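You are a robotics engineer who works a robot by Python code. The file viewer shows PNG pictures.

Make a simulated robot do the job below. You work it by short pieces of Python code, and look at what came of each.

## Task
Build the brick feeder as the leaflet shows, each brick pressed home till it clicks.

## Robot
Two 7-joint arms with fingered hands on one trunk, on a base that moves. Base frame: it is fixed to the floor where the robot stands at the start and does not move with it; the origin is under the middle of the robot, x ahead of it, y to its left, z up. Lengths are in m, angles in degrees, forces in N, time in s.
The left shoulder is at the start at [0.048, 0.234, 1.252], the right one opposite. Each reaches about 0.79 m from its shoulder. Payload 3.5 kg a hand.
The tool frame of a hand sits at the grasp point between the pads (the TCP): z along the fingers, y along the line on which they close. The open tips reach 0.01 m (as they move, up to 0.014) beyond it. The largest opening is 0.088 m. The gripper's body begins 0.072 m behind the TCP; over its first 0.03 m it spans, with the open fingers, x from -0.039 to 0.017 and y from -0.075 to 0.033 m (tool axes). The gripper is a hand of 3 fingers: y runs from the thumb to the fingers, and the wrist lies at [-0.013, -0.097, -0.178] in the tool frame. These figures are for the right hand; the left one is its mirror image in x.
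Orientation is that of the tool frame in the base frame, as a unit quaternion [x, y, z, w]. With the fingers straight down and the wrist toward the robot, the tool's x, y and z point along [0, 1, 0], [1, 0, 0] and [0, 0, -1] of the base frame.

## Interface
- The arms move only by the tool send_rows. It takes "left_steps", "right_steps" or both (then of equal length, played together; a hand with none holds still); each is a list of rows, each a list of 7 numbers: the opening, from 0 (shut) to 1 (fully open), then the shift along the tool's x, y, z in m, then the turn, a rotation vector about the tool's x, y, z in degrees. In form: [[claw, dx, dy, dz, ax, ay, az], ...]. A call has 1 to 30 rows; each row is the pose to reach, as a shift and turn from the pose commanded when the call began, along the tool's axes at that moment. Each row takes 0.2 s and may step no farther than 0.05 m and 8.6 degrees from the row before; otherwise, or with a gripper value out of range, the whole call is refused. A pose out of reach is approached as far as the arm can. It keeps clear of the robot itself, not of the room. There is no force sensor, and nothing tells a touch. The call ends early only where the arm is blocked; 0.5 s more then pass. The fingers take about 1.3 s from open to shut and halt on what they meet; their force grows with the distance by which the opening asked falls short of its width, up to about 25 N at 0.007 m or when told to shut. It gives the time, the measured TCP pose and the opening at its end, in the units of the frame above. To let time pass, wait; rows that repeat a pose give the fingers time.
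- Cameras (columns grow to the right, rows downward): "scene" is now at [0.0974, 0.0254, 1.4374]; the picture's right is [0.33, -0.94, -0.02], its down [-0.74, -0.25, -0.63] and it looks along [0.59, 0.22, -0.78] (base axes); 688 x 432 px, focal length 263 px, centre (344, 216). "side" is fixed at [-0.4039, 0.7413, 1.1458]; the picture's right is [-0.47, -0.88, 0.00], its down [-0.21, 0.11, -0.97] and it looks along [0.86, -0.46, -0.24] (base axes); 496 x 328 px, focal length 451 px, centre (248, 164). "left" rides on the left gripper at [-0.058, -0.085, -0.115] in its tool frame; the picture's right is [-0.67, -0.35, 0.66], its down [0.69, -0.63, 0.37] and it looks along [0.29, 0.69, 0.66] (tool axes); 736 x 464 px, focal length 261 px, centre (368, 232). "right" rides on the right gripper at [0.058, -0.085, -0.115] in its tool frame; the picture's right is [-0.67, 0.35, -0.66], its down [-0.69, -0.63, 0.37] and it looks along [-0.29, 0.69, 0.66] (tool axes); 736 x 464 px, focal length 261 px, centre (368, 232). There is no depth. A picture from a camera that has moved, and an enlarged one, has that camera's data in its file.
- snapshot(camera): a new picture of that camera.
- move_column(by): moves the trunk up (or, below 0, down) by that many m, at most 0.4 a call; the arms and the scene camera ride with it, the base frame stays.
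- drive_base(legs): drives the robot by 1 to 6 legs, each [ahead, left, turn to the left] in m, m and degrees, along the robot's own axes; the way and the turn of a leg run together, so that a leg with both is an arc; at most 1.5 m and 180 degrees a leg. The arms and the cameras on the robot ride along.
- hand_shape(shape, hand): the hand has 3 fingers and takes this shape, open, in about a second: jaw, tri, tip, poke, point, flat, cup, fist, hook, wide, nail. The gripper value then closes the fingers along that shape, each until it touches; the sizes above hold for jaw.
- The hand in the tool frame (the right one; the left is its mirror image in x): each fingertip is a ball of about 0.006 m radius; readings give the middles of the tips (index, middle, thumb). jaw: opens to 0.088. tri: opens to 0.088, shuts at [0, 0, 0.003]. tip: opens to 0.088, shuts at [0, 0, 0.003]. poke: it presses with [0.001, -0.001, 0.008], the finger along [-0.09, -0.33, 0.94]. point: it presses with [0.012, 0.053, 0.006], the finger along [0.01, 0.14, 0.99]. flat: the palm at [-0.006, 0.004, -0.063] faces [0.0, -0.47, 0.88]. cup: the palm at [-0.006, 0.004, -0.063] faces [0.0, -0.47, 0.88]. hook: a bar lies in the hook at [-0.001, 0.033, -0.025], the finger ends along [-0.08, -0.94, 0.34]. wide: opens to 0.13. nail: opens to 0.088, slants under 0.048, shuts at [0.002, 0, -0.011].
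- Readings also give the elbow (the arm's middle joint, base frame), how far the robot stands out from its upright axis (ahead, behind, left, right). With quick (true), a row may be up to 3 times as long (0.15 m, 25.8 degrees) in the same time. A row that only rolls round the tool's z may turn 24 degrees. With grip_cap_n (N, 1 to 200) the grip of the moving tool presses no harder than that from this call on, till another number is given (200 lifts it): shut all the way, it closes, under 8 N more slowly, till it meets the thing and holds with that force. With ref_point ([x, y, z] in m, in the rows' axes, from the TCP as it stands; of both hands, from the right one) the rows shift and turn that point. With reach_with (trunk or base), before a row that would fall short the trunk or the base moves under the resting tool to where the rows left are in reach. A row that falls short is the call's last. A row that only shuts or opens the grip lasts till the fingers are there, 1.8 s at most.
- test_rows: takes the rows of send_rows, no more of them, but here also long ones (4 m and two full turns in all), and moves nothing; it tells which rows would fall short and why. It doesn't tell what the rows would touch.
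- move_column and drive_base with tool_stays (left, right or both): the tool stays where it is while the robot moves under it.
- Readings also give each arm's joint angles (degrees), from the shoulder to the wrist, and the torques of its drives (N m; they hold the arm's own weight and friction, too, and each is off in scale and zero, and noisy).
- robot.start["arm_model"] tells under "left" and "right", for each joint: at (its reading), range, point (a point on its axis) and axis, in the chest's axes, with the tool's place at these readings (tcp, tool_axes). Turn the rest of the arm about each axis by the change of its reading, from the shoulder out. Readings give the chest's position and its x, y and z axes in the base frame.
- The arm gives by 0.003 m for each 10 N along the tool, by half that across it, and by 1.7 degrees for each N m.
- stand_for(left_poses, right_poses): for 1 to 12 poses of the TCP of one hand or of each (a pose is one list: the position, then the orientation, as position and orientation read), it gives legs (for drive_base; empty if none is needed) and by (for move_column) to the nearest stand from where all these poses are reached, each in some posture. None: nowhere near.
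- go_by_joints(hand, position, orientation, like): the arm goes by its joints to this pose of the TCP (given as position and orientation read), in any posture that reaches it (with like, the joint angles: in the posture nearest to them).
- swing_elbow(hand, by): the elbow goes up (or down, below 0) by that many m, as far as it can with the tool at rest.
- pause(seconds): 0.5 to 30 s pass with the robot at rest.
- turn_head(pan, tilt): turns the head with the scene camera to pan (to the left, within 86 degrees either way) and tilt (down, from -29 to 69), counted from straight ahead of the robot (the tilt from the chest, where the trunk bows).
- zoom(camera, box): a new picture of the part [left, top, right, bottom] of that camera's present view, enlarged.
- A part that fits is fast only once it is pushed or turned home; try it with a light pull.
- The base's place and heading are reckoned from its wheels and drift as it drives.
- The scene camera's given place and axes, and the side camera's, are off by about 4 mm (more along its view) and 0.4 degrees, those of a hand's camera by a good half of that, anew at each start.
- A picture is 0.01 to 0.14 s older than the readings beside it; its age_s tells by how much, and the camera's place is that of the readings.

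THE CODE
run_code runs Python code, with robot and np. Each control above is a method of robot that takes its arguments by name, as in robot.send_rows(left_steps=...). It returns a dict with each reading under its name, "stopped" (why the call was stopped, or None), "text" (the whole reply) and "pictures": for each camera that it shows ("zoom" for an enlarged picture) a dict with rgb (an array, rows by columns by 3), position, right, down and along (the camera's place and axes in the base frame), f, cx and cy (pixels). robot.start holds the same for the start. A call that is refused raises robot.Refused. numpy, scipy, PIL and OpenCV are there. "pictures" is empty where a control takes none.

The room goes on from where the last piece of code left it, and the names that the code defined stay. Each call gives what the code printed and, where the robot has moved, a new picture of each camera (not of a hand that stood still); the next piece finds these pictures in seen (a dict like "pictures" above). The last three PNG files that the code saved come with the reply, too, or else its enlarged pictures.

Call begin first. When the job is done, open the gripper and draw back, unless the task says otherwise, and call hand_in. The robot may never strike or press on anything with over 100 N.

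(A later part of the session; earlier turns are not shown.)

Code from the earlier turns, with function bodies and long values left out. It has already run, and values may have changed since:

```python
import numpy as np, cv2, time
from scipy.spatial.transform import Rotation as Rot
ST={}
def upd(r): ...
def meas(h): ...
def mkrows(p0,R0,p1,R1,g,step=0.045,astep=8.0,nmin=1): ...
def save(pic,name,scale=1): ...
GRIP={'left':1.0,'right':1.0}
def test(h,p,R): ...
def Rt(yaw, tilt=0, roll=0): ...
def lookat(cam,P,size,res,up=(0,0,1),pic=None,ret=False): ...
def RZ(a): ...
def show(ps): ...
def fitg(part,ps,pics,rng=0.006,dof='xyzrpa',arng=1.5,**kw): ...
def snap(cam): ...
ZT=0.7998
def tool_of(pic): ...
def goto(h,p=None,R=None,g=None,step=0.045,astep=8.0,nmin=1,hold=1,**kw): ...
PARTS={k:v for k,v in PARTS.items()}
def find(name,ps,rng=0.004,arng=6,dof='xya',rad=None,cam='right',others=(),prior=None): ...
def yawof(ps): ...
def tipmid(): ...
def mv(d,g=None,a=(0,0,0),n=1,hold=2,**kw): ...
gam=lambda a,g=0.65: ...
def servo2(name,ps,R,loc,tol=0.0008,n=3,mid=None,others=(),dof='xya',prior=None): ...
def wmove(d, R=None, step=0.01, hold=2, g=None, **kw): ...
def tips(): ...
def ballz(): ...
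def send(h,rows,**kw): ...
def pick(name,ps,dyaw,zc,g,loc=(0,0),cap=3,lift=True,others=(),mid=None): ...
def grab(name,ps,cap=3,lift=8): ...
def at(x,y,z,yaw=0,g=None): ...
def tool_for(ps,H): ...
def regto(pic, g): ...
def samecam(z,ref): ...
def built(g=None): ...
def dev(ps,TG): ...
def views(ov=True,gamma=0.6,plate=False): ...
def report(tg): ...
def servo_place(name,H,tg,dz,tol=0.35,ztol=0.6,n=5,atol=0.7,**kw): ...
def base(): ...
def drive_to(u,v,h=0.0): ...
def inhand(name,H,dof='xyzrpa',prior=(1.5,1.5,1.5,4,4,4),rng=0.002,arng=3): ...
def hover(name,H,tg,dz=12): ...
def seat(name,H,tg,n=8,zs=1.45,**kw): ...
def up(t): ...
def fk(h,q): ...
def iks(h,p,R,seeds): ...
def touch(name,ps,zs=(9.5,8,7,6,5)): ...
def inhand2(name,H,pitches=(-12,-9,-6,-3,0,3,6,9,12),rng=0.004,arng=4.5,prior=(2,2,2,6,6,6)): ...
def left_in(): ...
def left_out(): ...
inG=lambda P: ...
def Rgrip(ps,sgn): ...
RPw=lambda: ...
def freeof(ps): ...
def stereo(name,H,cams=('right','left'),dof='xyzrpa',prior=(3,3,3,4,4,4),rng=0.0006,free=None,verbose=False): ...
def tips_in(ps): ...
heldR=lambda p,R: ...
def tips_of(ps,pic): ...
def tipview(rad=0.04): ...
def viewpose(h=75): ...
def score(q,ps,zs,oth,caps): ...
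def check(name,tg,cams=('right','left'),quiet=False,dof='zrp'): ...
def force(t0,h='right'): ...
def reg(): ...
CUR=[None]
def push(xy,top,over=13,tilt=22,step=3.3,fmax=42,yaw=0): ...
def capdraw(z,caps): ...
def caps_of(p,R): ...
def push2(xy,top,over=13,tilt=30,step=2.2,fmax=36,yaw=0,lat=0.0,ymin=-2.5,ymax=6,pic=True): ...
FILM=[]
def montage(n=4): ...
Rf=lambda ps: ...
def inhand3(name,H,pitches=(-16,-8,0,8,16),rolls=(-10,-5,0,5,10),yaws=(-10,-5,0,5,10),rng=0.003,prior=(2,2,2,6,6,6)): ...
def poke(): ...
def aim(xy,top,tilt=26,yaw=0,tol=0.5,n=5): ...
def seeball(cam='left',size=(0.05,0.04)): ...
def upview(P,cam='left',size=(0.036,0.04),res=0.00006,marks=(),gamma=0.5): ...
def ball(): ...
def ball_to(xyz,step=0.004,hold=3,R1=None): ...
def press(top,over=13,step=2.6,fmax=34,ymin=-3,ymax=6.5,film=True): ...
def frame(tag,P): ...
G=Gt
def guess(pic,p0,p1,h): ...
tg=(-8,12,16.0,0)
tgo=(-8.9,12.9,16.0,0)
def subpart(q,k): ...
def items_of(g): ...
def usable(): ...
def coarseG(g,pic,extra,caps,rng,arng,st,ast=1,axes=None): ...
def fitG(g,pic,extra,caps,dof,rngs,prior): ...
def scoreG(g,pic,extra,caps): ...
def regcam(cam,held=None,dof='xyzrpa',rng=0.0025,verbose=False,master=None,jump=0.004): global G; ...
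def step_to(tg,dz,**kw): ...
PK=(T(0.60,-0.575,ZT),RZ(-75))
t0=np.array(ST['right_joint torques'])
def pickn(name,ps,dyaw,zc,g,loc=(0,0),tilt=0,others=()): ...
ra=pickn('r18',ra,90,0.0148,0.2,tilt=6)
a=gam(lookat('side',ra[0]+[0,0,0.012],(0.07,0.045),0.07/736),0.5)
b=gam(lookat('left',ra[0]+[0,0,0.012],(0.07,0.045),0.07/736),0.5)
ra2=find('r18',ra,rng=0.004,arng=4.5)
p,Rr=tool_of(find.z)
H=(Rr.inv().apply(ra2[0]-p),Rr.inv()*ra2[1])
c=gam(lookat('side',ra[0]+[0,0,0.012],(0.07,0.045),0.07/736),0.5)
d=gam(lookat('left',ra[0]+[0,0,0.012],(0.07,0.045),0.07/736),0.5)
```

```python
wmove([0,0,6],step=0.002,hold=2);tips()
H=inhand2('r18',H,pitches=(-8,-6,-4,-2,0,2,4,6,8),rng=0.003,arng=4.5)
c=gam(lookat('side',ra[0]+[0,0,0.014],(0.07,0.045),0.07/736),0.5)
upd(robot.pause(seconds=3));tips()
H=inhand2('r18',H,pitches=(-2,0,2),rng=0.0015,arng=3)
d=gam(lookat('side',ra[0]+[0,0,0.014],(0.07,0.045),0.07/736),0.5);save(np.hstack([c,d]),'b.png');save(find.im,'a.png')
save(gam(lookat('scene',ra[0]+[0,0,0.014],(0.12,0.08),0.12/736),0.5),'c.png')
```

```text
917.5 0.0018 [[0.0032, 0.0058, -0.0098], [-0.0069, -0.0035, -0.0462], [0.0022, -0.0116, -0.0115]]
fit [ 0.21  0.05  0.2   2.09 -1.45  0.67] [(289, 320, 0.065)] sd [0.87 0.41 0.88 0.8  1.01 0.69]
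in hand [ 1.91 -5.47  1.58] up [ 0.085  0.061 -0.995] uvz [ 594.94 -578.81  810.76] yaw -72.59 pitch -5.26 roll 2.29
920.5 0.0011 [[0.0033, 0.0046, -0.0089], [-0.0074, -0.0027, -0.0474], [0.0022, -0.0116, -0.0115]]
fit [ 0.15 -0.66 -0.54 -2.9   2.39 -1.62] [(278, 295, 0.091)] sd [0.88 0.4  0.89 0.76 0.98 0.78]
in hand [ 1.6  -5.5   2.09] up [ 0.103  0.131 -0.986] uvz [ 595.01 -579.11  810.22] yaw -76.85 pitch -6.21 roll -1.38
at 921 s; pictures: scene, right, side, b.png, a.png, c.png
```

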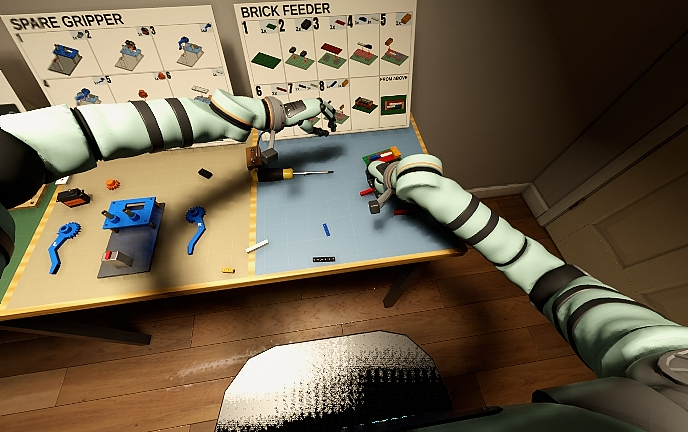

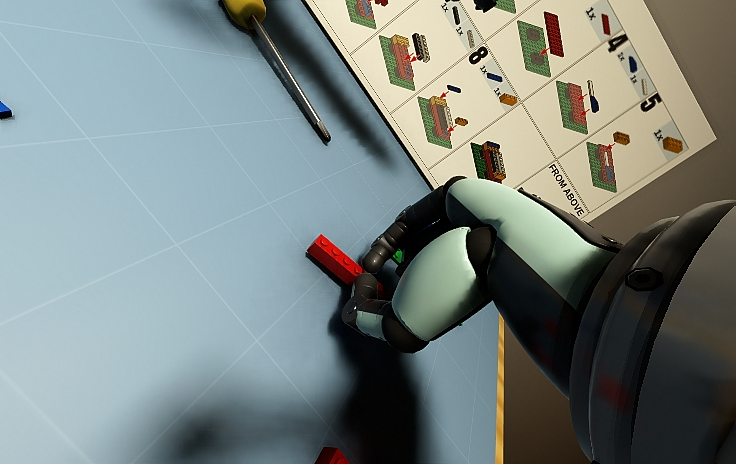

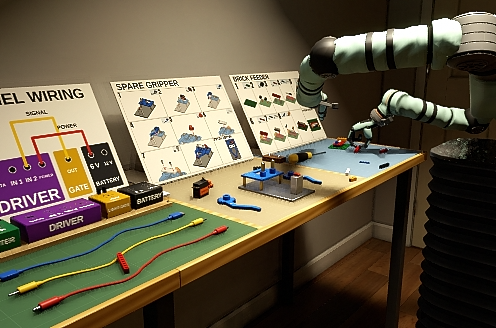

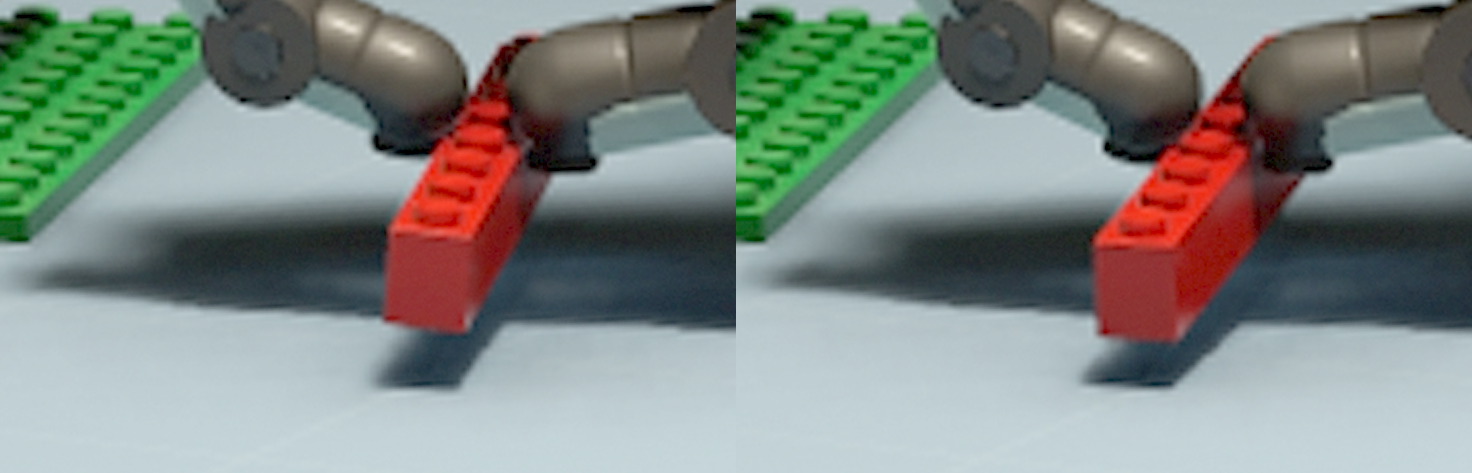

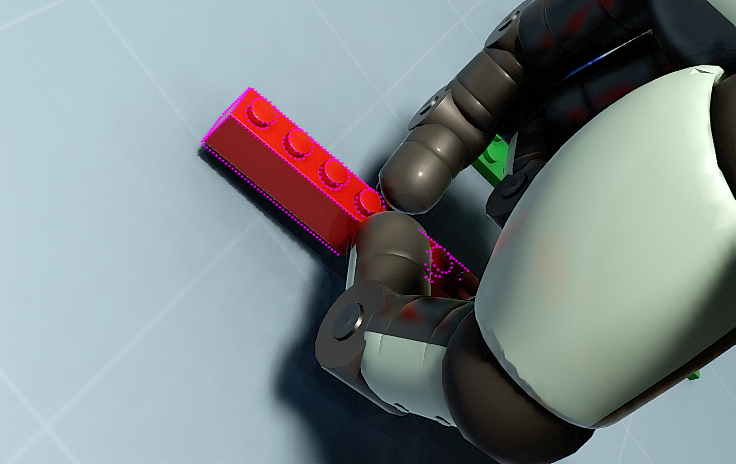

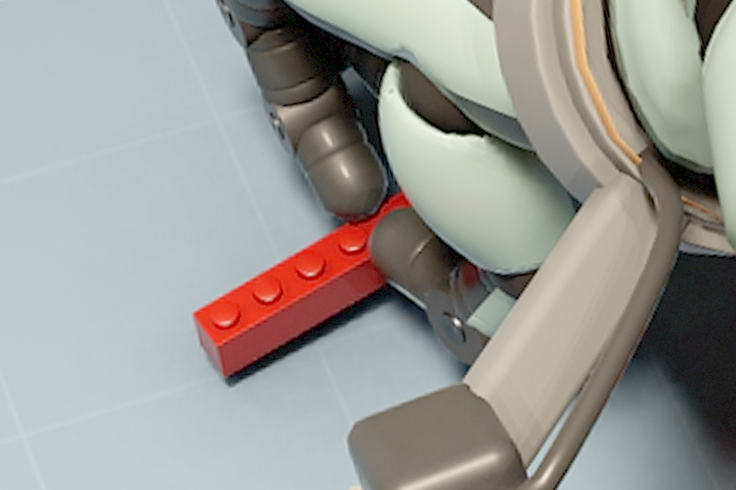

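```python
ims=[]
for i in range(4):
    upd(robot.pause(seconds=3));tips()
    H=inhand2('r18',H,pitches=(-2,0,2),rng=0.0015,arng=4.5)
    ims.append(gam(lookat('side',ra[0]+[0,0,0.014],(0.05,0.04),0.05/368),0.5))
save(np.hstack(ims),'b.png')
```

```text
923.5 0.0011 [[0.0033, 0.0046, -0.0089], [-0.0074, -0.0027, -0.0474], [0.0022, -0.0116, -0.0115]]
fit [ 0.15 -0.48 -0.1  -0.47 -1.12 -1.02] [(273, 291, 0.112)] sd [0.87 0.4  0.89 0.95 1.18 1.05]
in hand [ 0.99 -5.37  2.12] up [ 0.154  0.127 -0.98 ] uvz [ 595.29 -579.67  810.11] yaw -79.69 pitch -9.21 roll -0.64
926.5 0.0011 [[0.0033, 0.0046, -0.0089], [-0.0074, -0.0027, -0.0474], [0.0022, -0.0116, -0.0115]]
fit [ 0.07 -0.33 -0.25  0.16  0.66  0.55] [(278, 293, 0.104)] sd [0.88 0.41 0.89 0.88 1.11 0.95]
in hand [ 1.42 -5.23  2.41] up [ 0.112  0.13  -0.985] uvz [ 595.35 -579.23  809.94] yaw -77.35 pitch -6.72 roll -1.24
929.5 0.0011 [[0.0033, 0.0046, -0.0089], [-0.0074, -0.0027, -0.0474], [0.0022, -0.0116, -0.0115]]
fit [ 0.1  -0.39 -0.09 -0.2  -0.99 -0.66] [(265, 289, 0.107)] sd [0.87 0.39 0.88 0.94 1.18 1.04]
in hand [ 0.91 -5.09  2.43] up [ 0.158  0.124 -0.98 ] uvz [ 595.61 -579.68  809.84] yaw -79.84 pitch -9.41 roll -0.43
932.5 0.0011 [[0.0033, 0.0046, -0.0089], [-0.0074, -0.0027, -0.0474], [0.0022, -0.0116, -0.0115]]
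fit [-0.16 -0.08 -0.18  0.96  0.34  0.84] [(267, 289, 0.087)] sd [0.86 0.38 0.87 0.9  1.15 0.99]
in hand [ 0.8  -4.99  2.51] up [ 0.175  0.121 -0.977] uvz [ 595.75 -579.76  809.87] yaw -80.78 pitch -10.39 roll -0.06
at 933 s; pictures: scene, side, b.png
```

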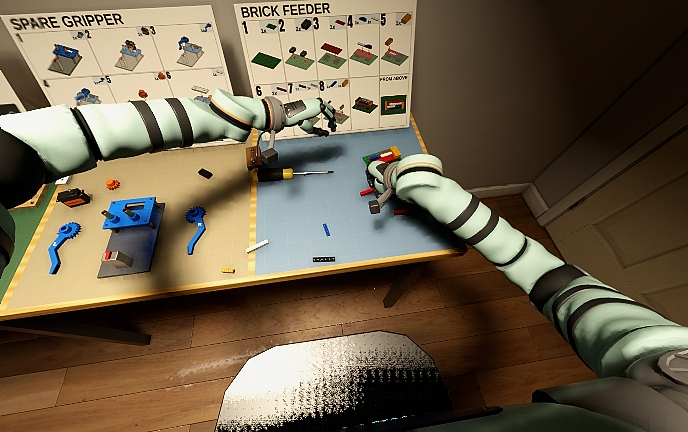

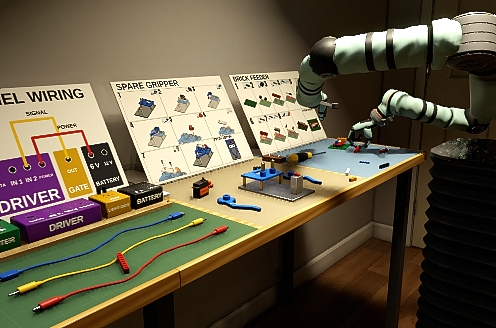

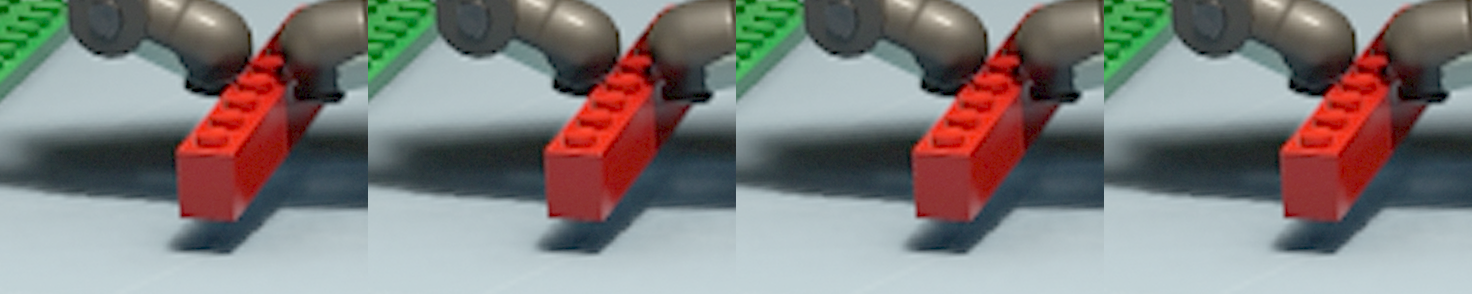

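```python
p,R=tool_of(snap('right'));ps=(inhand.ps[0],RZ(-77.3)*Rot.from_euler('y',-6.7,degrees=True)*Rot.from_euler('x',-1,degrees=True));print(show(ps))
g=fitg(PARTS['r18'],ps,[find.z],rng=0.001,arng=0.75,dof='xyza',caps=find.caps,prior=(1,1,1,3));print(show(g))
H=(R.inv().apply(g[0]-p),R.inv()*g[1])
wmove([0,0,45],step=0.01,hold=0)
p,R=tool_for(at(*tgo),H);goto('right',p+[0,0,0.045],R,step=0.02,astep=3,hold=0);goto('right',p+[0,0,0.018],R,step=0.01,hold=3)
kw=dict(prior=(3,3,3,8,8,8))
H=stereo('r18',H,rng=0.0012,**kw);report(tgo);H=stereo('r18',H,rng=0,**kw);report(tgo);tips();save(views(),'a.png')
```

```text
uvz [ 595.75 -579.76  809.87] yaw -77.30 pitch -6.70 roll -1.00
uvz [ 595.59 -579.21  809.74] yaw -77.30 pitch -6.70 roll -1.00
dev [ 0.21 -0.02 17.14] rot [ 5.04 -1.66  7.07] | hand [-0.31 -3.18  4.85] [0.24, 0.11] j1 13.3 j6 0.33
dev [ 0.63 -0.21 17.76] rot [ 4.22 -6.52  6.65] | hand [-0.64 -3.3   4.16] [0.09, 0.11] j1 13.3 j6 0.33
937.3 0.0026 [[0.0024, 0.0043, -0.0104], [-0.0074, -0.0027, -0.0474], [0.0014, -0.0111, -0.0122]]
at 937 s; pictures: scene, right, side, a.png
```

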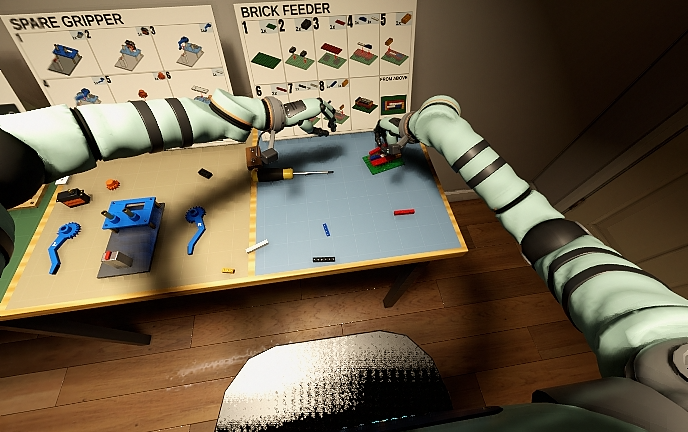

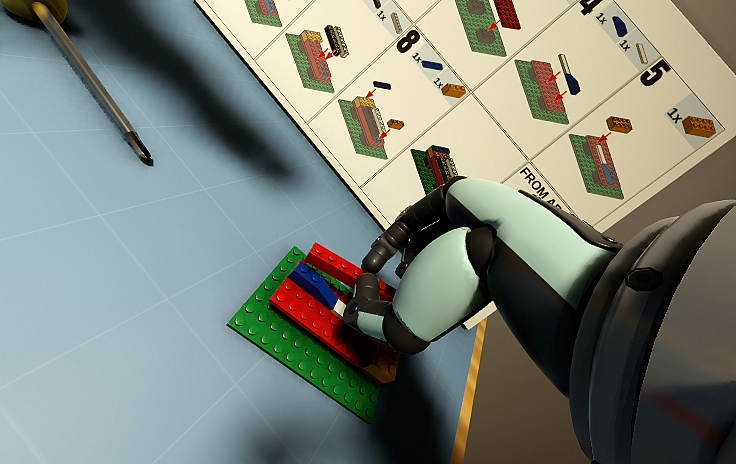

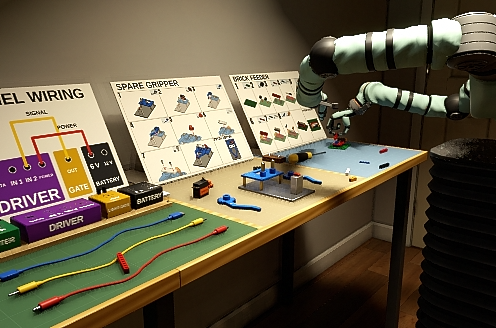

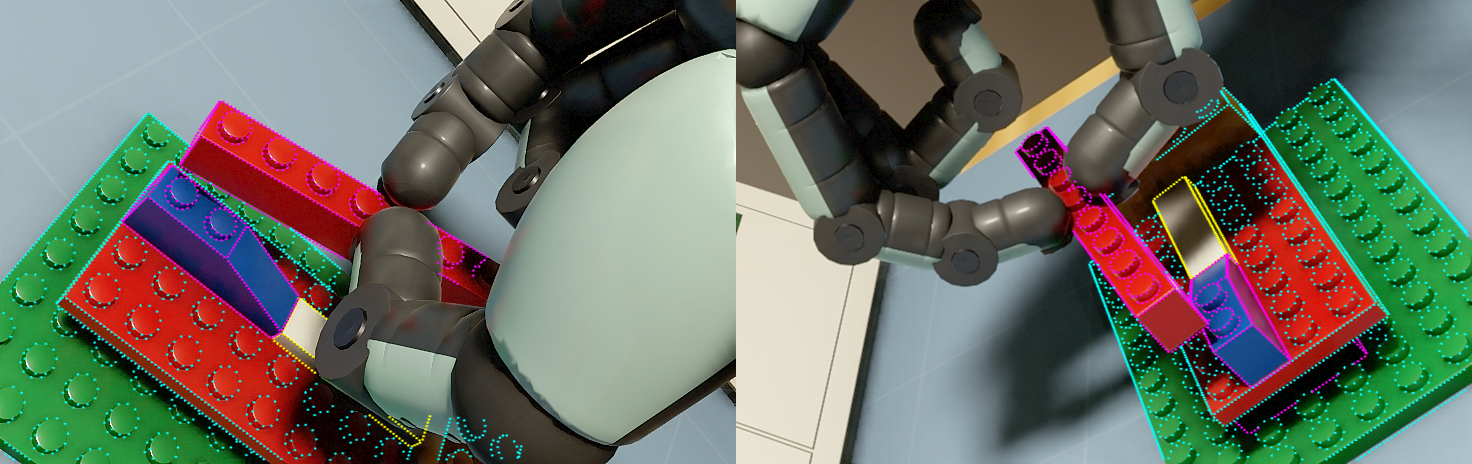

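```python
H=stereo('r18',H,rng=0,**kw);report(tgo)
P=stereo.ps[0]+[0,0,0.009]
a=gam(lookat('side',P,(0.05,0.04),0.05/736),0.5);b=gam(lookat('left',P,(0.05,0.04),0.05/736),0.45);save(np.hstack([a,b]),'b.png');print(show(meas('right')))
```

```text
dev [ 0.59 -0.13 17.71] rot [ 4.27 -6.39  6.8 ] | hand [-0.62 -3.23  4.22] [0.08, 0.14] j1 13.3 j6 0.33
uvz [ 711.9  -614.18  838.8 ] yaw 108.26 pitch -6.57 roll 172.92
at 937 s; pictures: b.png
```

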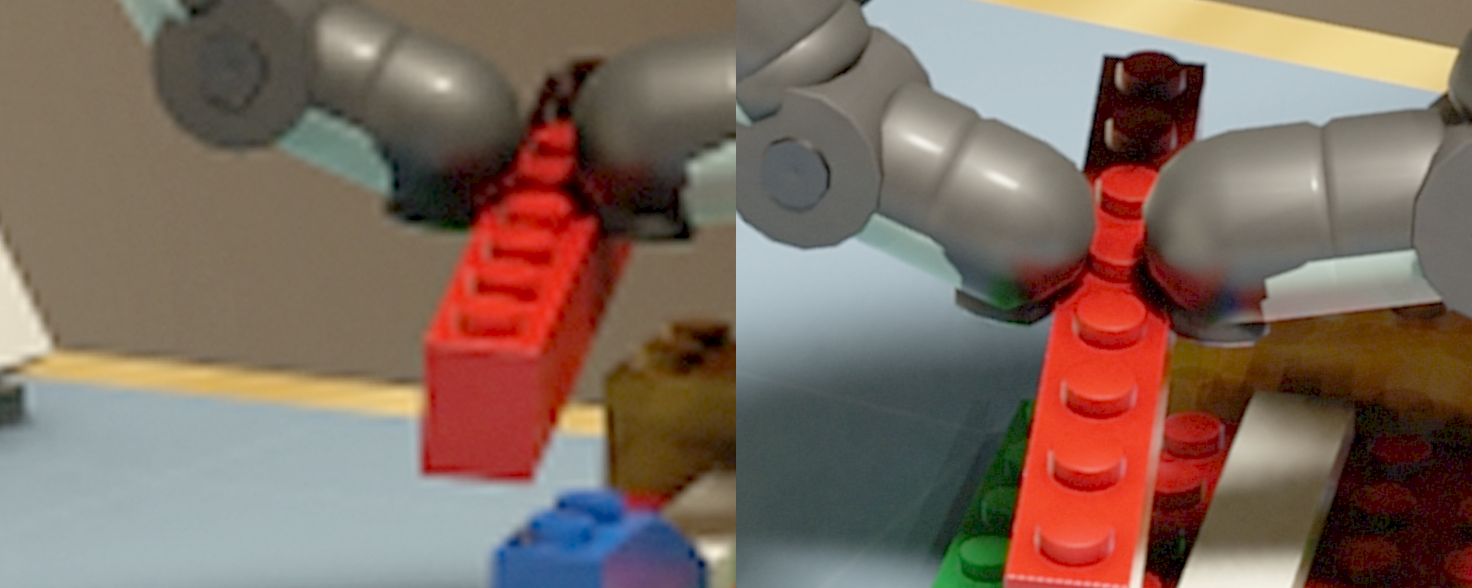

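```python
def step_np(tg,dz,gain=1.0,rot=True,step=0.003,hold=3,rgain=1.0):
    TG=at(*tg);p,R=stereo.tool;ps=stereo.ps;Hh=(R.inv().apply(ps[0]-p),R.inv()*ps[1]);d,a=dev(ps,TG)
    if d[2]<8 and (np.hypot(*d[:2])>2.8 or abs(a[2])>5): raise RuntimeError('guard %s %s'%(d,a))
    Rc=Rot.from_rotvec(G[1].apply([-a[0]*rgain if abs(a[0])>1.5 else 0,0,-a[2]*rgain if abs(a[2])>0.4 else 0]),degrees=True) if rot else Rot.identity()
    p1,R1=tool_for((ps[0]+(TG[0]+[0,0,dz*0.001]-ps[0])*gain,Rc*ps[1]),Hh)
    rows=mkrows(p,R,p1,R1,GRIP['right'],step,2.0);return send('right',rows+[rows[-1]]*hold)
def servo_np(name,H,tg,dz,tol=0.45,ztol=0.7,atol=0.7,n=3):
    for i in range(n+1):
        d,a=report(tg)
        if (np.hypot(*d[:2])<tol and abs(d[2]-dz)<ztol and abs(a[2])<atol) or i==n: break
        step_np(tg,dz,gain=1.0 if i==0 else 0.8);H=stereo(name,H,**kw)
        if max(stereo.q)>0.16 or stereo.q[0]>0.11: H=stereo(name,H,rng=0.0012,**kw)
    return H
tgo=(-9.0,13.0,16.0,0)
H=servo_np('r18',H,tgo,16,tol=0.6,ztol=1.0,n=3);tips();save(views(),'a.png')
```

```text
dev [ 0.69 -0.23 17.71] rot [ 4.27 -6.39  6.8 ] | hand [-0.62 -3.23  4.22] [0.08, 0.14] j1 13.3 j6 0.33
dev [ 0.57  1.25 16.41] rot [ 0.08 -6.94  0.12] | hand [-0.66 -3.19  4.24] [0.08, 0.07] j1 13.2 j6 0.33
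dev [ 0.18  0.49 15.6 ] rot [ 0.01 -6.89  0.15] | hand [-0.71 -3.18  4.25] [0.09, 0.08] j1 13.2 j6 0.25
939.9 0.0022 [[0.0024, 0.0043, -0.0104], [-0.0074, -0.0027, -0.0474], [0.0017, -0.0106, -0.011]]
at 940 s; pictures: scene, right, side, a.png
```

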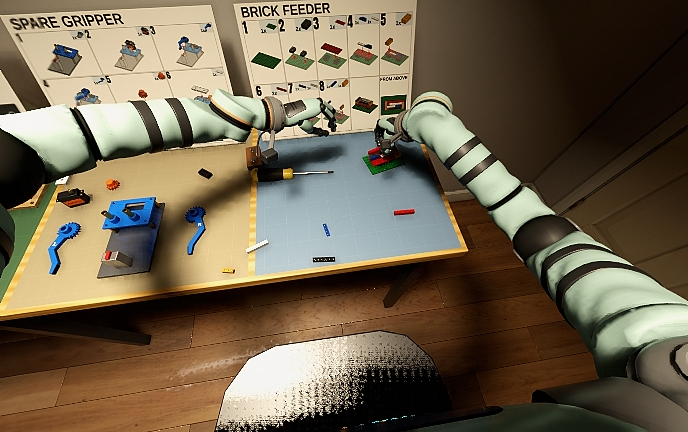

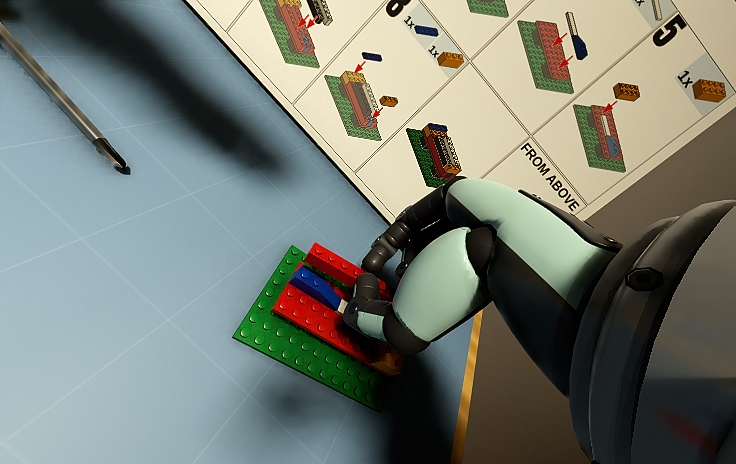

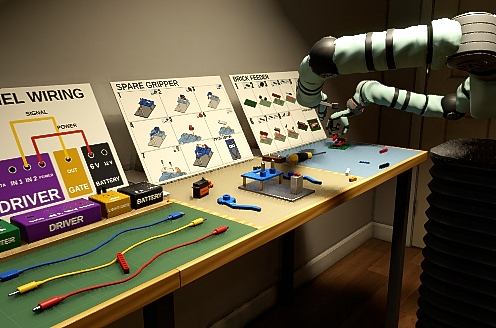

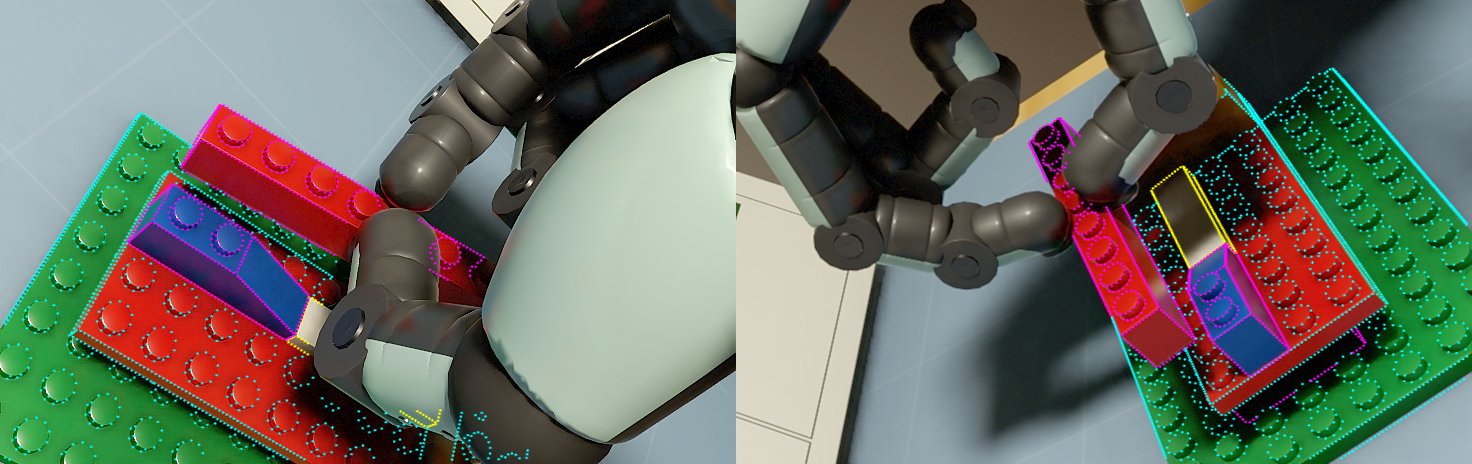

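```python
H=servo_np('r18',H,(-8.9,12.8,16.0,0),9.5,tol=0.6,ztol=1.0,n=2)
H=servo_np('r18',H,(-8.6,12.4,16.0,0),6.3,tol=0.45,ztol=0.7,n=3)
H=servo_np('r18',H,(-8.4,12.2,16.0,0),4.3,tol=0.5,ztol=0.7,n=1);tips();save(views(),'a.png')
```

```text
dev [ 0.08  0.69 15.6 ] rot [ 0.01 -6.89  0.15] | hand [-0.71 -3.18  4.25] [0.09, 0.08] j1 13.2 j6 0.25
dev [-1.21 -0.03  9.68] rot [ 1.24 -7.16 -2.85] | hand [-0.36 -2.92  4.37] [0.04, 0.08] j1 12.8 j6 0.27
dev [-0.16 -0.07  9.56] rot [ 1.18 -7.21 -0.02] | hand [-0.37 -2.94  4.35] [0.03, 0.09] j1 12.8 j6 0.30
dev [-0.46  0.33  9.56] rot [ 1.18 -7.21 -0.02] | hand [-0.37 -2.94  4.35] [0.03, 0.09] j1 12.8 j6 0.30
dev [ 0.03 -0.41  6.16] rot [ 1.08 -7.23 -0.12] | hand [-0.34 -2.87  4.44] [0.04, 0.14] j1 12.8 j6 0.27
dev [-0.17 -0.21  6.16] rot [ 1.08 -7.23 -0.12] | hand [-0.34 -2.87  4.44] [0.04, 0.14] j1 12.8 j6 0.27
dev [ 0.4  -0.23  4.63] rot [ 1.02 -7.03  0.02] | hand [-0.32 -3.02  4.26] [0.04, 0.13] j1 13.3 j6 0.32
944.3 0.0021 [[0.0024, 0.0043, -0.0104], [-0.0074, -0.0027, -0.0474], [0.0025, -0.0111, -0.0123]]
at 944 s; pictures: scene, right, side, a.png
```

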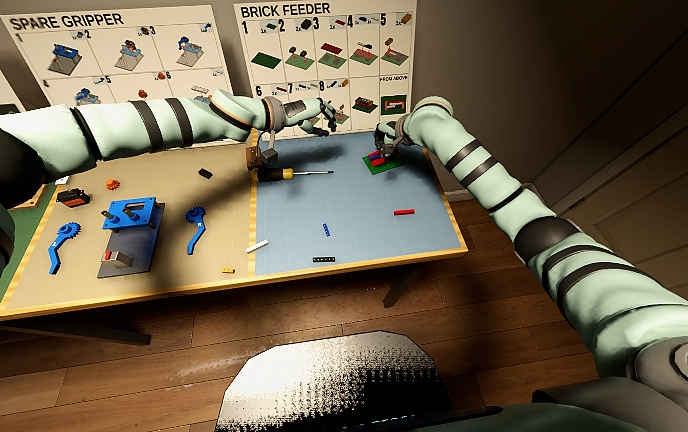

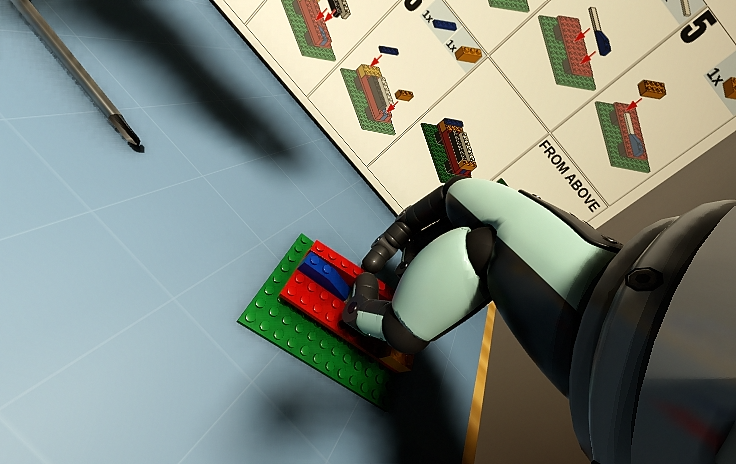

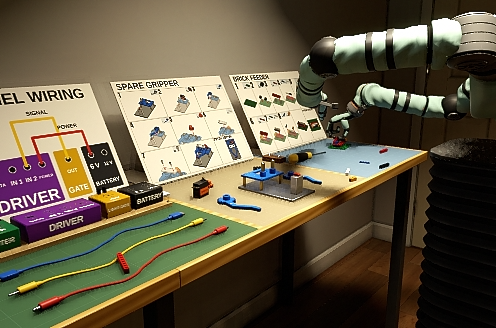

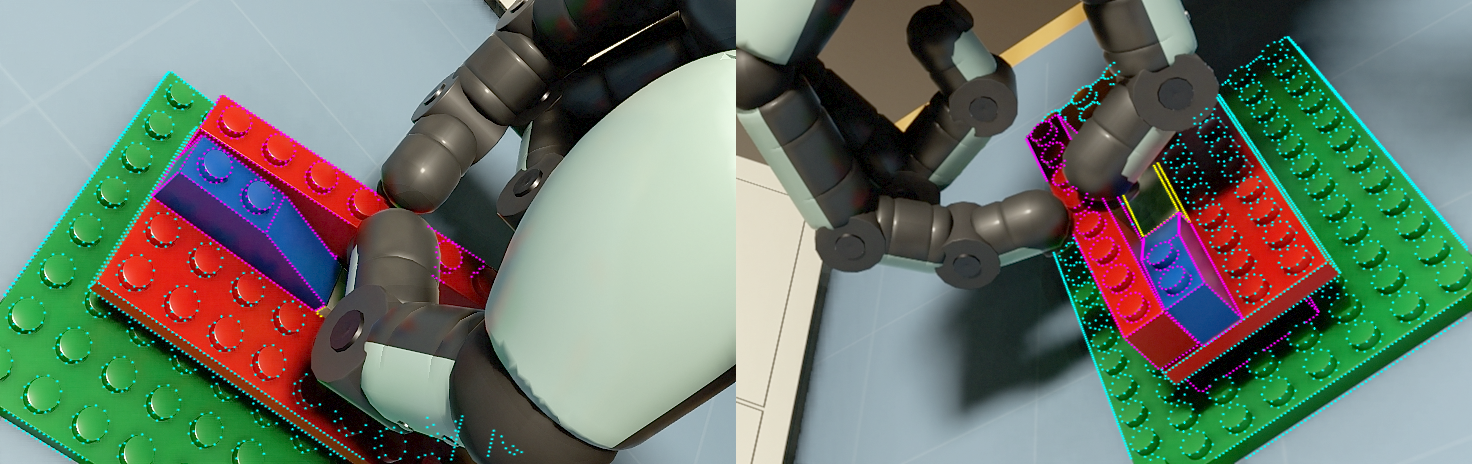

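```python
def step_p(tg,dz,pitch,gain=1.0,hold=3):
    TG=at(*tg);p,R=stereo.tool;ps=stereo.ps;Hh=(R.inv().apply(ps[0]-p),R.inv()*ps[1]);d,a=dev(ps,TG)
    if d[2]<8 and (np.hypot(*d[:2])>2.8 or abs(a[2])>5): raise RuntimeError('guard %s %s'%(d,a))
    Rc=Rot.from_rotvec(G[1].apply([-a[0] if abs(a[0])>1.5 else 0,pitch-a[1],-a[2] if abs(a[2])>0.4 else 0]),degrees=True)
    p1,R1=tool_for((ps[0]+(TG[0]+[0,0,dz*0.001]-ps[0])*gain,Rc*ps[1]),Hh)
    rows=mkrows(p,R,p1,R1,GRIP['right'],0.002,1.2);return send('right',rows+[rows[-1]]*hold)
for pt in (-4.5,-2.2):
    step_p((-8.2,12.05,16,0),1.2+28*np.sin(np.radians(-pt)),pt);H=stereo('r18',H,**kw);report(tg)
tips();save(views(),'a.png')
```

```text
dev [-0.08  0.35  3.06] rot [ 1.15 -3.63  0.8 ] | hand [-0.21 -2.91  4.46] [0.04, 0.15] j1 13.0 j6 0.30
dev [0.   0.02 2.58] rot [ 1.06 -2.49  0.06] | hand [-0.25 -2.89  4.44] [0.04, 0.14] j1 13.0 j6 0.35
946.7 0.0021 [[0.0024, 0.0043, -0.0104], [-0.0074, -0.0027, -0.0474], [0.0025, -0.0111, -0.0123]]
at 947 s; pictures: scene, right, side, a.png
```

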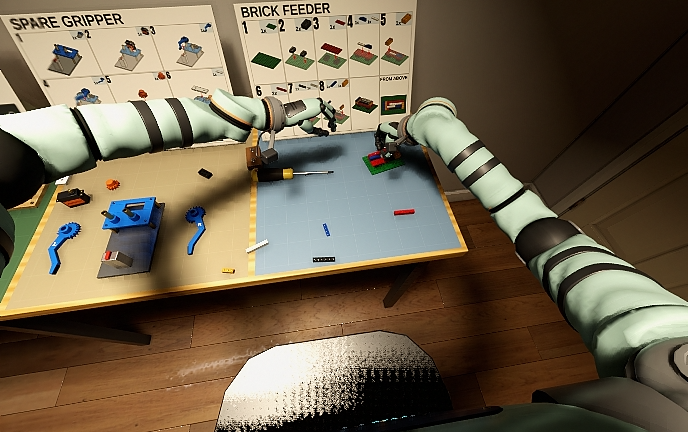

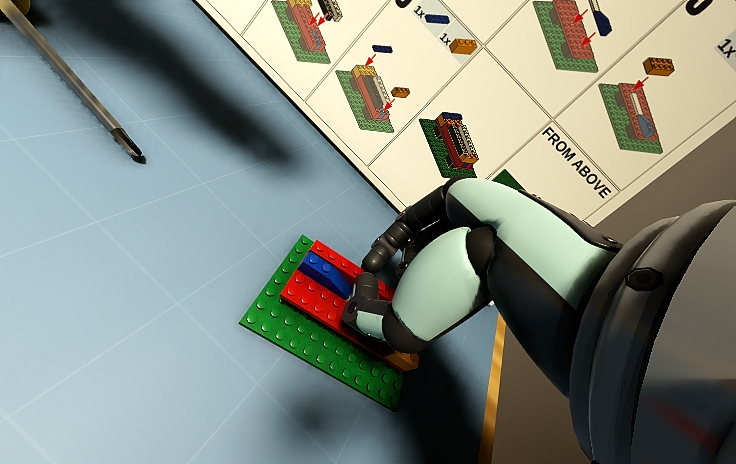

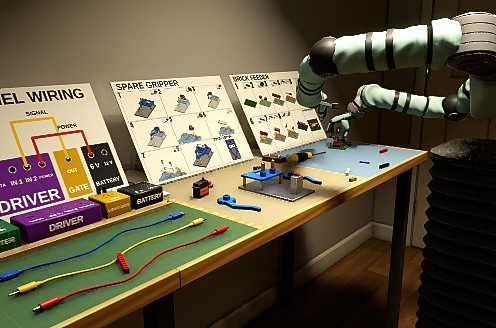

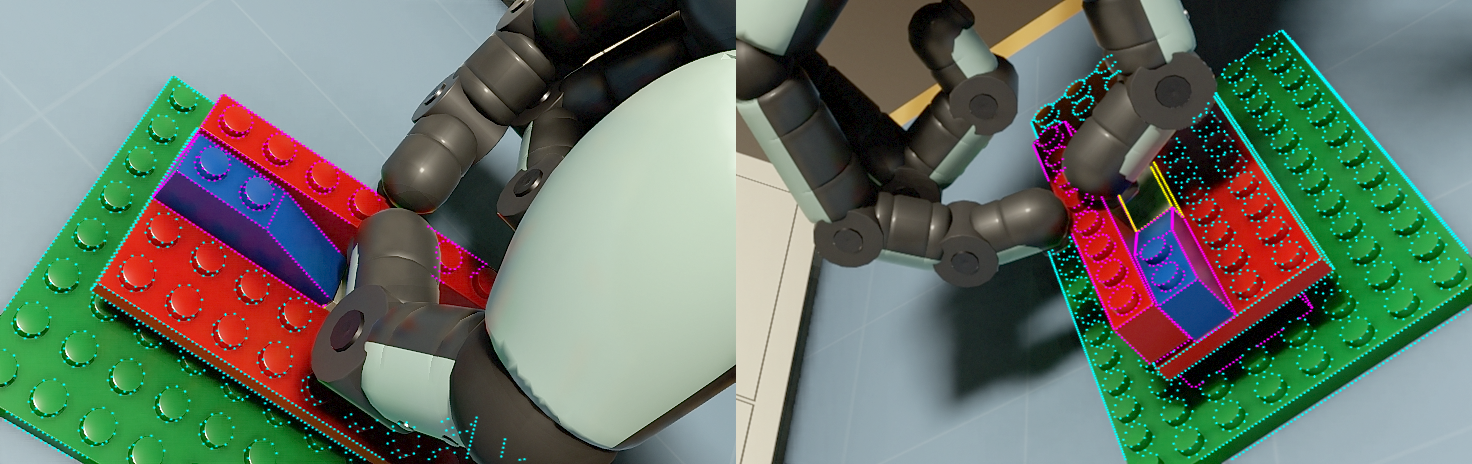

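```python
step_p((-8.1,12.0,16,0),1.25,0);H=stereo('r18',H,**kw);d,a=report(tg)
if not(d[2]<1.5 and abs(a[1])<0.5):
    H,ok=seat('r18',H,tg,n=3,zs=1.5,**kw)
tips();save(views(),'a.png')
```

```text
base now uvz [ 697.49 -625.18  799.8 ] yaw -74.77 pitch 0.00 roll 0.00
dev [0.   0.14 1.32] rot [1.07 0.18 0.29] | hand [-0.22 -2.93  4.38] [0.04, 0.11] j1 12.9 j6 0.28
948.0 0.0021 [[0.0024, 0.0043, -0.0104], [-0.0074, -0.0027, -0.0474], [0.0025, -0.0111, -0.0123]]
at 948 s; pictures: scene, side, a.png
```

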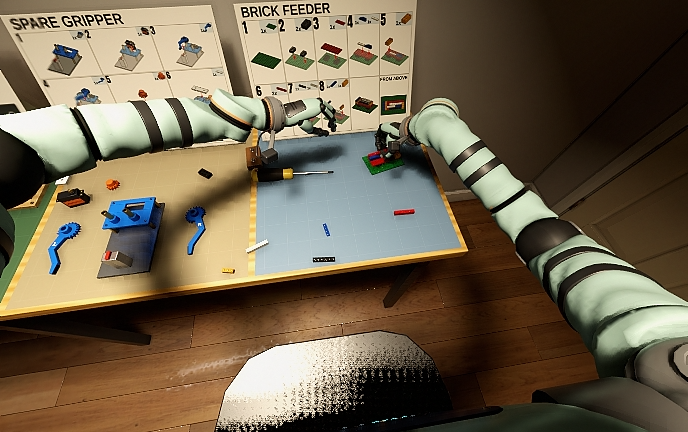

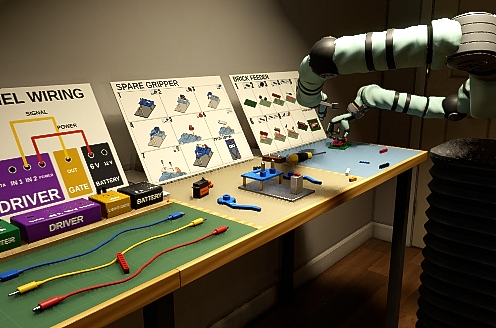

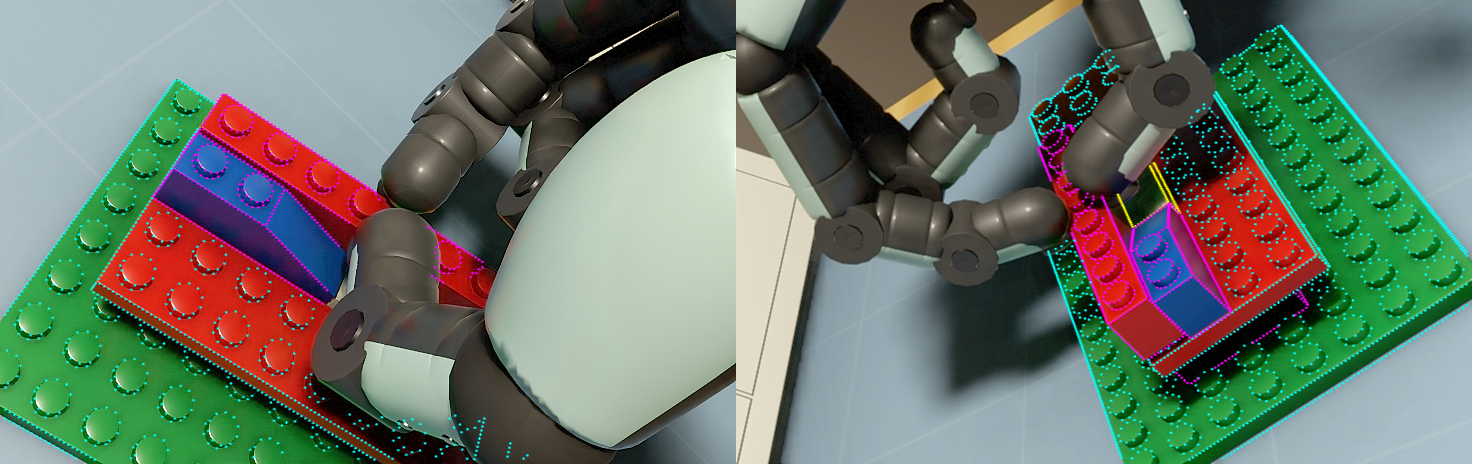

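```python
mv([0,0,0],g=0.15,hold=2)
wmove([0,0,4],step=0.002,hold=0);wmove([0,0,40],step=0.01,hold=1)
poke();CUR[0]=lambda p,R:(PARTS['r18'],at(-8,12,16.8,0))
viewpose(70);reg();stereo('r18',H,free=up(tg));report(tg);save(views(),'a.png')
r=upd(robot.drive_base(legs=[[0.06,-0.05,0]],tool_stays='both'));print(r['stopped'],base())
for x in (16,-8,-32): print(x,test('right',at(x,12,15)[0],Rt(yawof(G)+170,26))[:160])
```

```text
base now uvz [ 698.1  -626.64  799.8 ] yaw -76.38 pitch 0.00 roll 0.00
dev [0.03 0.01 1.45] rot [0.93 0.1  0.11] | hand [63.77  2.46 57.44] [0.02, 0.12] j1 11.7 j6 0.24
None (np.float64(0.1471259056212191), np.float64(-0.48835316922810695), 0.25)
16 every row is in reach
right fingertips at the last pose, as now bent (base frame): [[0.898, -0.323, 0.812], [0.916, -0.339, 0.849], [0.904, -0.342, 0.844]]
-8 every row is in reach
right fingertips at the last pose, as now bent (base frame): [[0.884, -0.303, 0.812], [0.902, -0.32, 0.849], [0.89, -0.322, 0.844]]
-32 every row is in reach
right fingertips at the last pose, as now bent (base frame): [[0.87, -0.284, 0.812], [0.888, -0.3, 0.849], [0.876, -0.303, 0.844]]
at 959 s; pictures: scene, right, side, a.png
```

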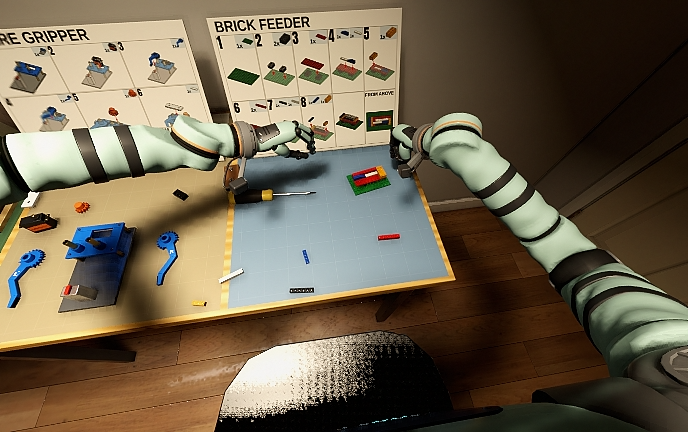

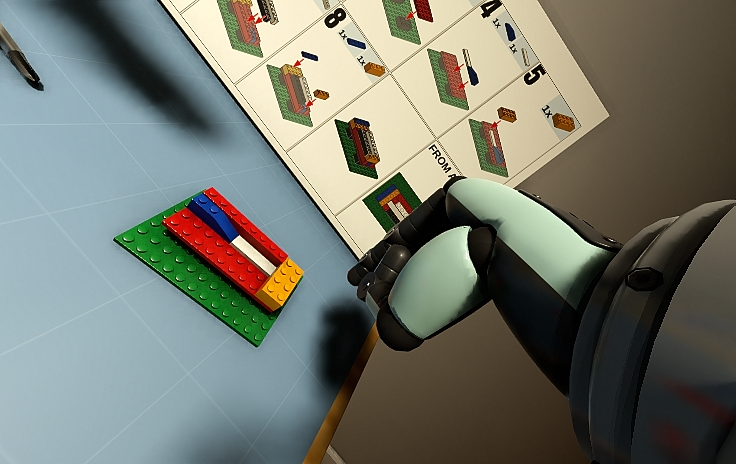

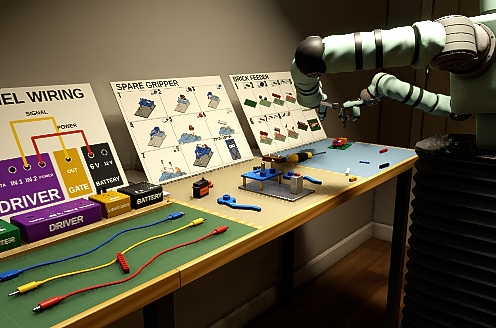

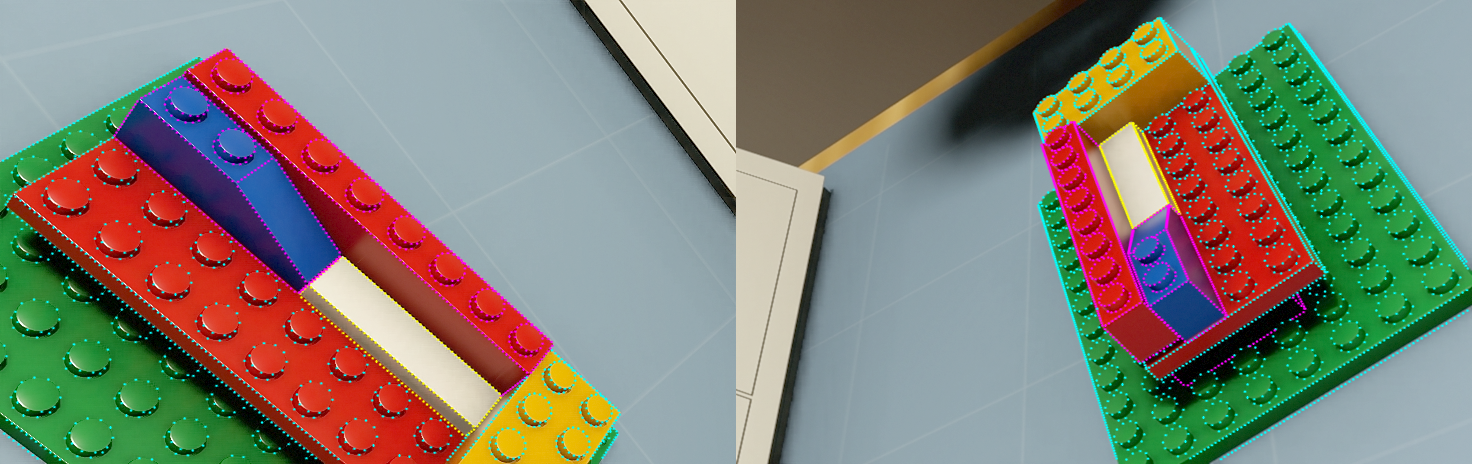

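```python
TOP=16+9.6+1.4+1.5
goto('right',at(-24,12,52)[0],Rt(yawof(G)+90+85,26),hold=2)
aim((-24,11.7),TOP,yaw=85,tol=0.45);b=ball();a=upview(at(b[0],12,b[2]-5)[0],marks=[(at(*b)[0],0.006),(at(b[0],12,b[2])[0],0)]);save(a,'a.png');print(ST['right_joint angles'])
```

```text
base now uvz [ 697.54 -624.35  799.8 ] yaw -76.35 pitch 0.00 roll 0.00
aim [-24.4  11.6  37. ]
[54.9, 29.1, -28.1, 50.7, 138.1, -99.3, -59.1]
at 964 s; pictures: scene, right, side, a.png
```

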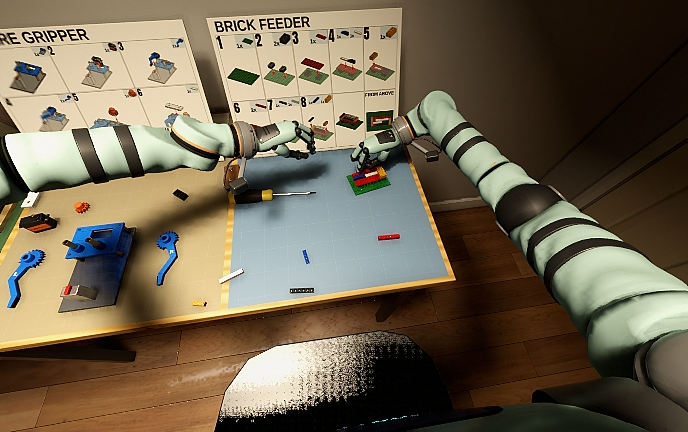

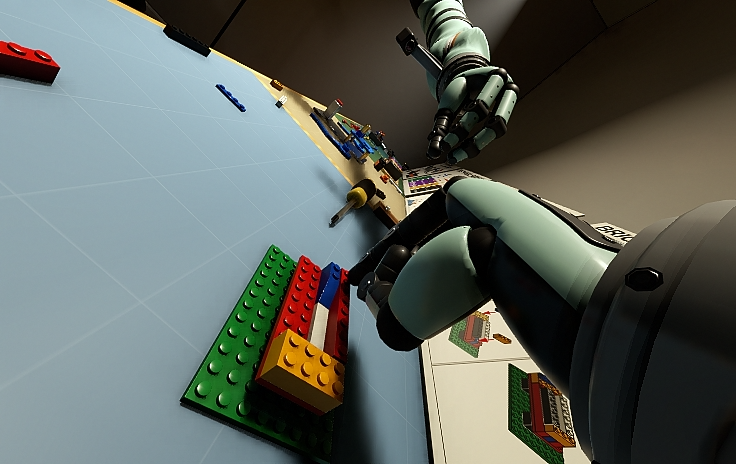

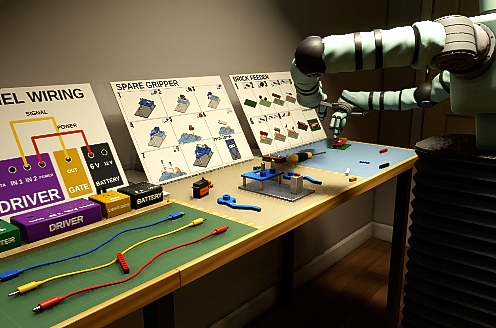

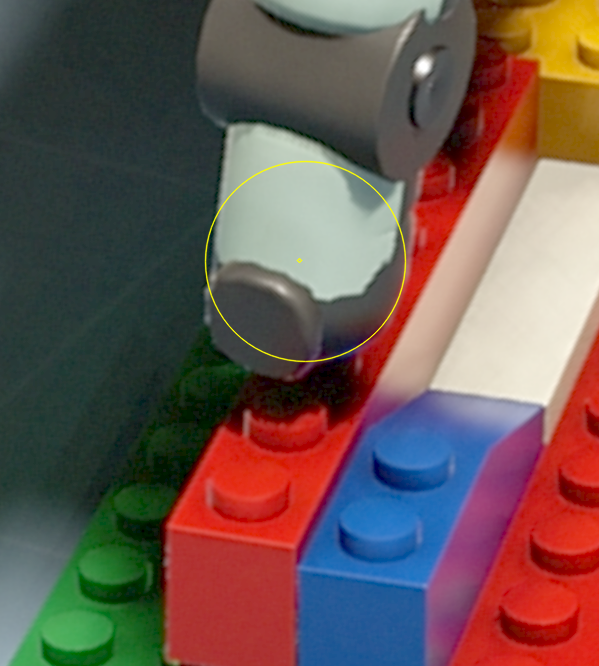

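```python
press(TOP,over=14);f1=FILM[-3:]
aim((8,11.8),TOP-0.3,yaw=80,tol=0.5);print(ST['right_joint angles']);press(TOP-0.3,over=15);FILM[:]=f1+FILM[-3:];save(montage(3),'b.png')
wmove([0,0,20],step=0.01,hold=2);reg();check('r18',tg);save(views(),'a.png');print(show(G))
```

```text
press [-24.4  11.6  37. ] 3mm:3N(2,1) 5mm:9N(2,1) 8mm:11N(2,-0) 10mm:16N(2,-0) 13mm:21N(2,1) 14mm:23N(2,1)
aim [ 7.6 11.6 36.9]
[52.4, 32.1, -25.5, 52.3, 137.3, -97.4, -58.6]
press [ 7.6 11.6 36.9] 3mm:2N(2,-0) 5mm:7N(2,1) 8mm:13N(2,1) 10mm:15N(2,0) 13mm:19N(2,1) 15mm:24N(0,3)
base now uvz [ 699.14 -616.92  799.8 ] yaw -76.12 pitch 0.00 roll 0.00
check r18 gap (-36,12):0.11 (20,12):-0.01 [0.05, 0.11]
uvz [ 699.14 -616.92  799.8 ] yaw -76.12 pitch 0.00 roll 0.00
at 986 s; pictures: scene, right, side, b.png, a.png
```

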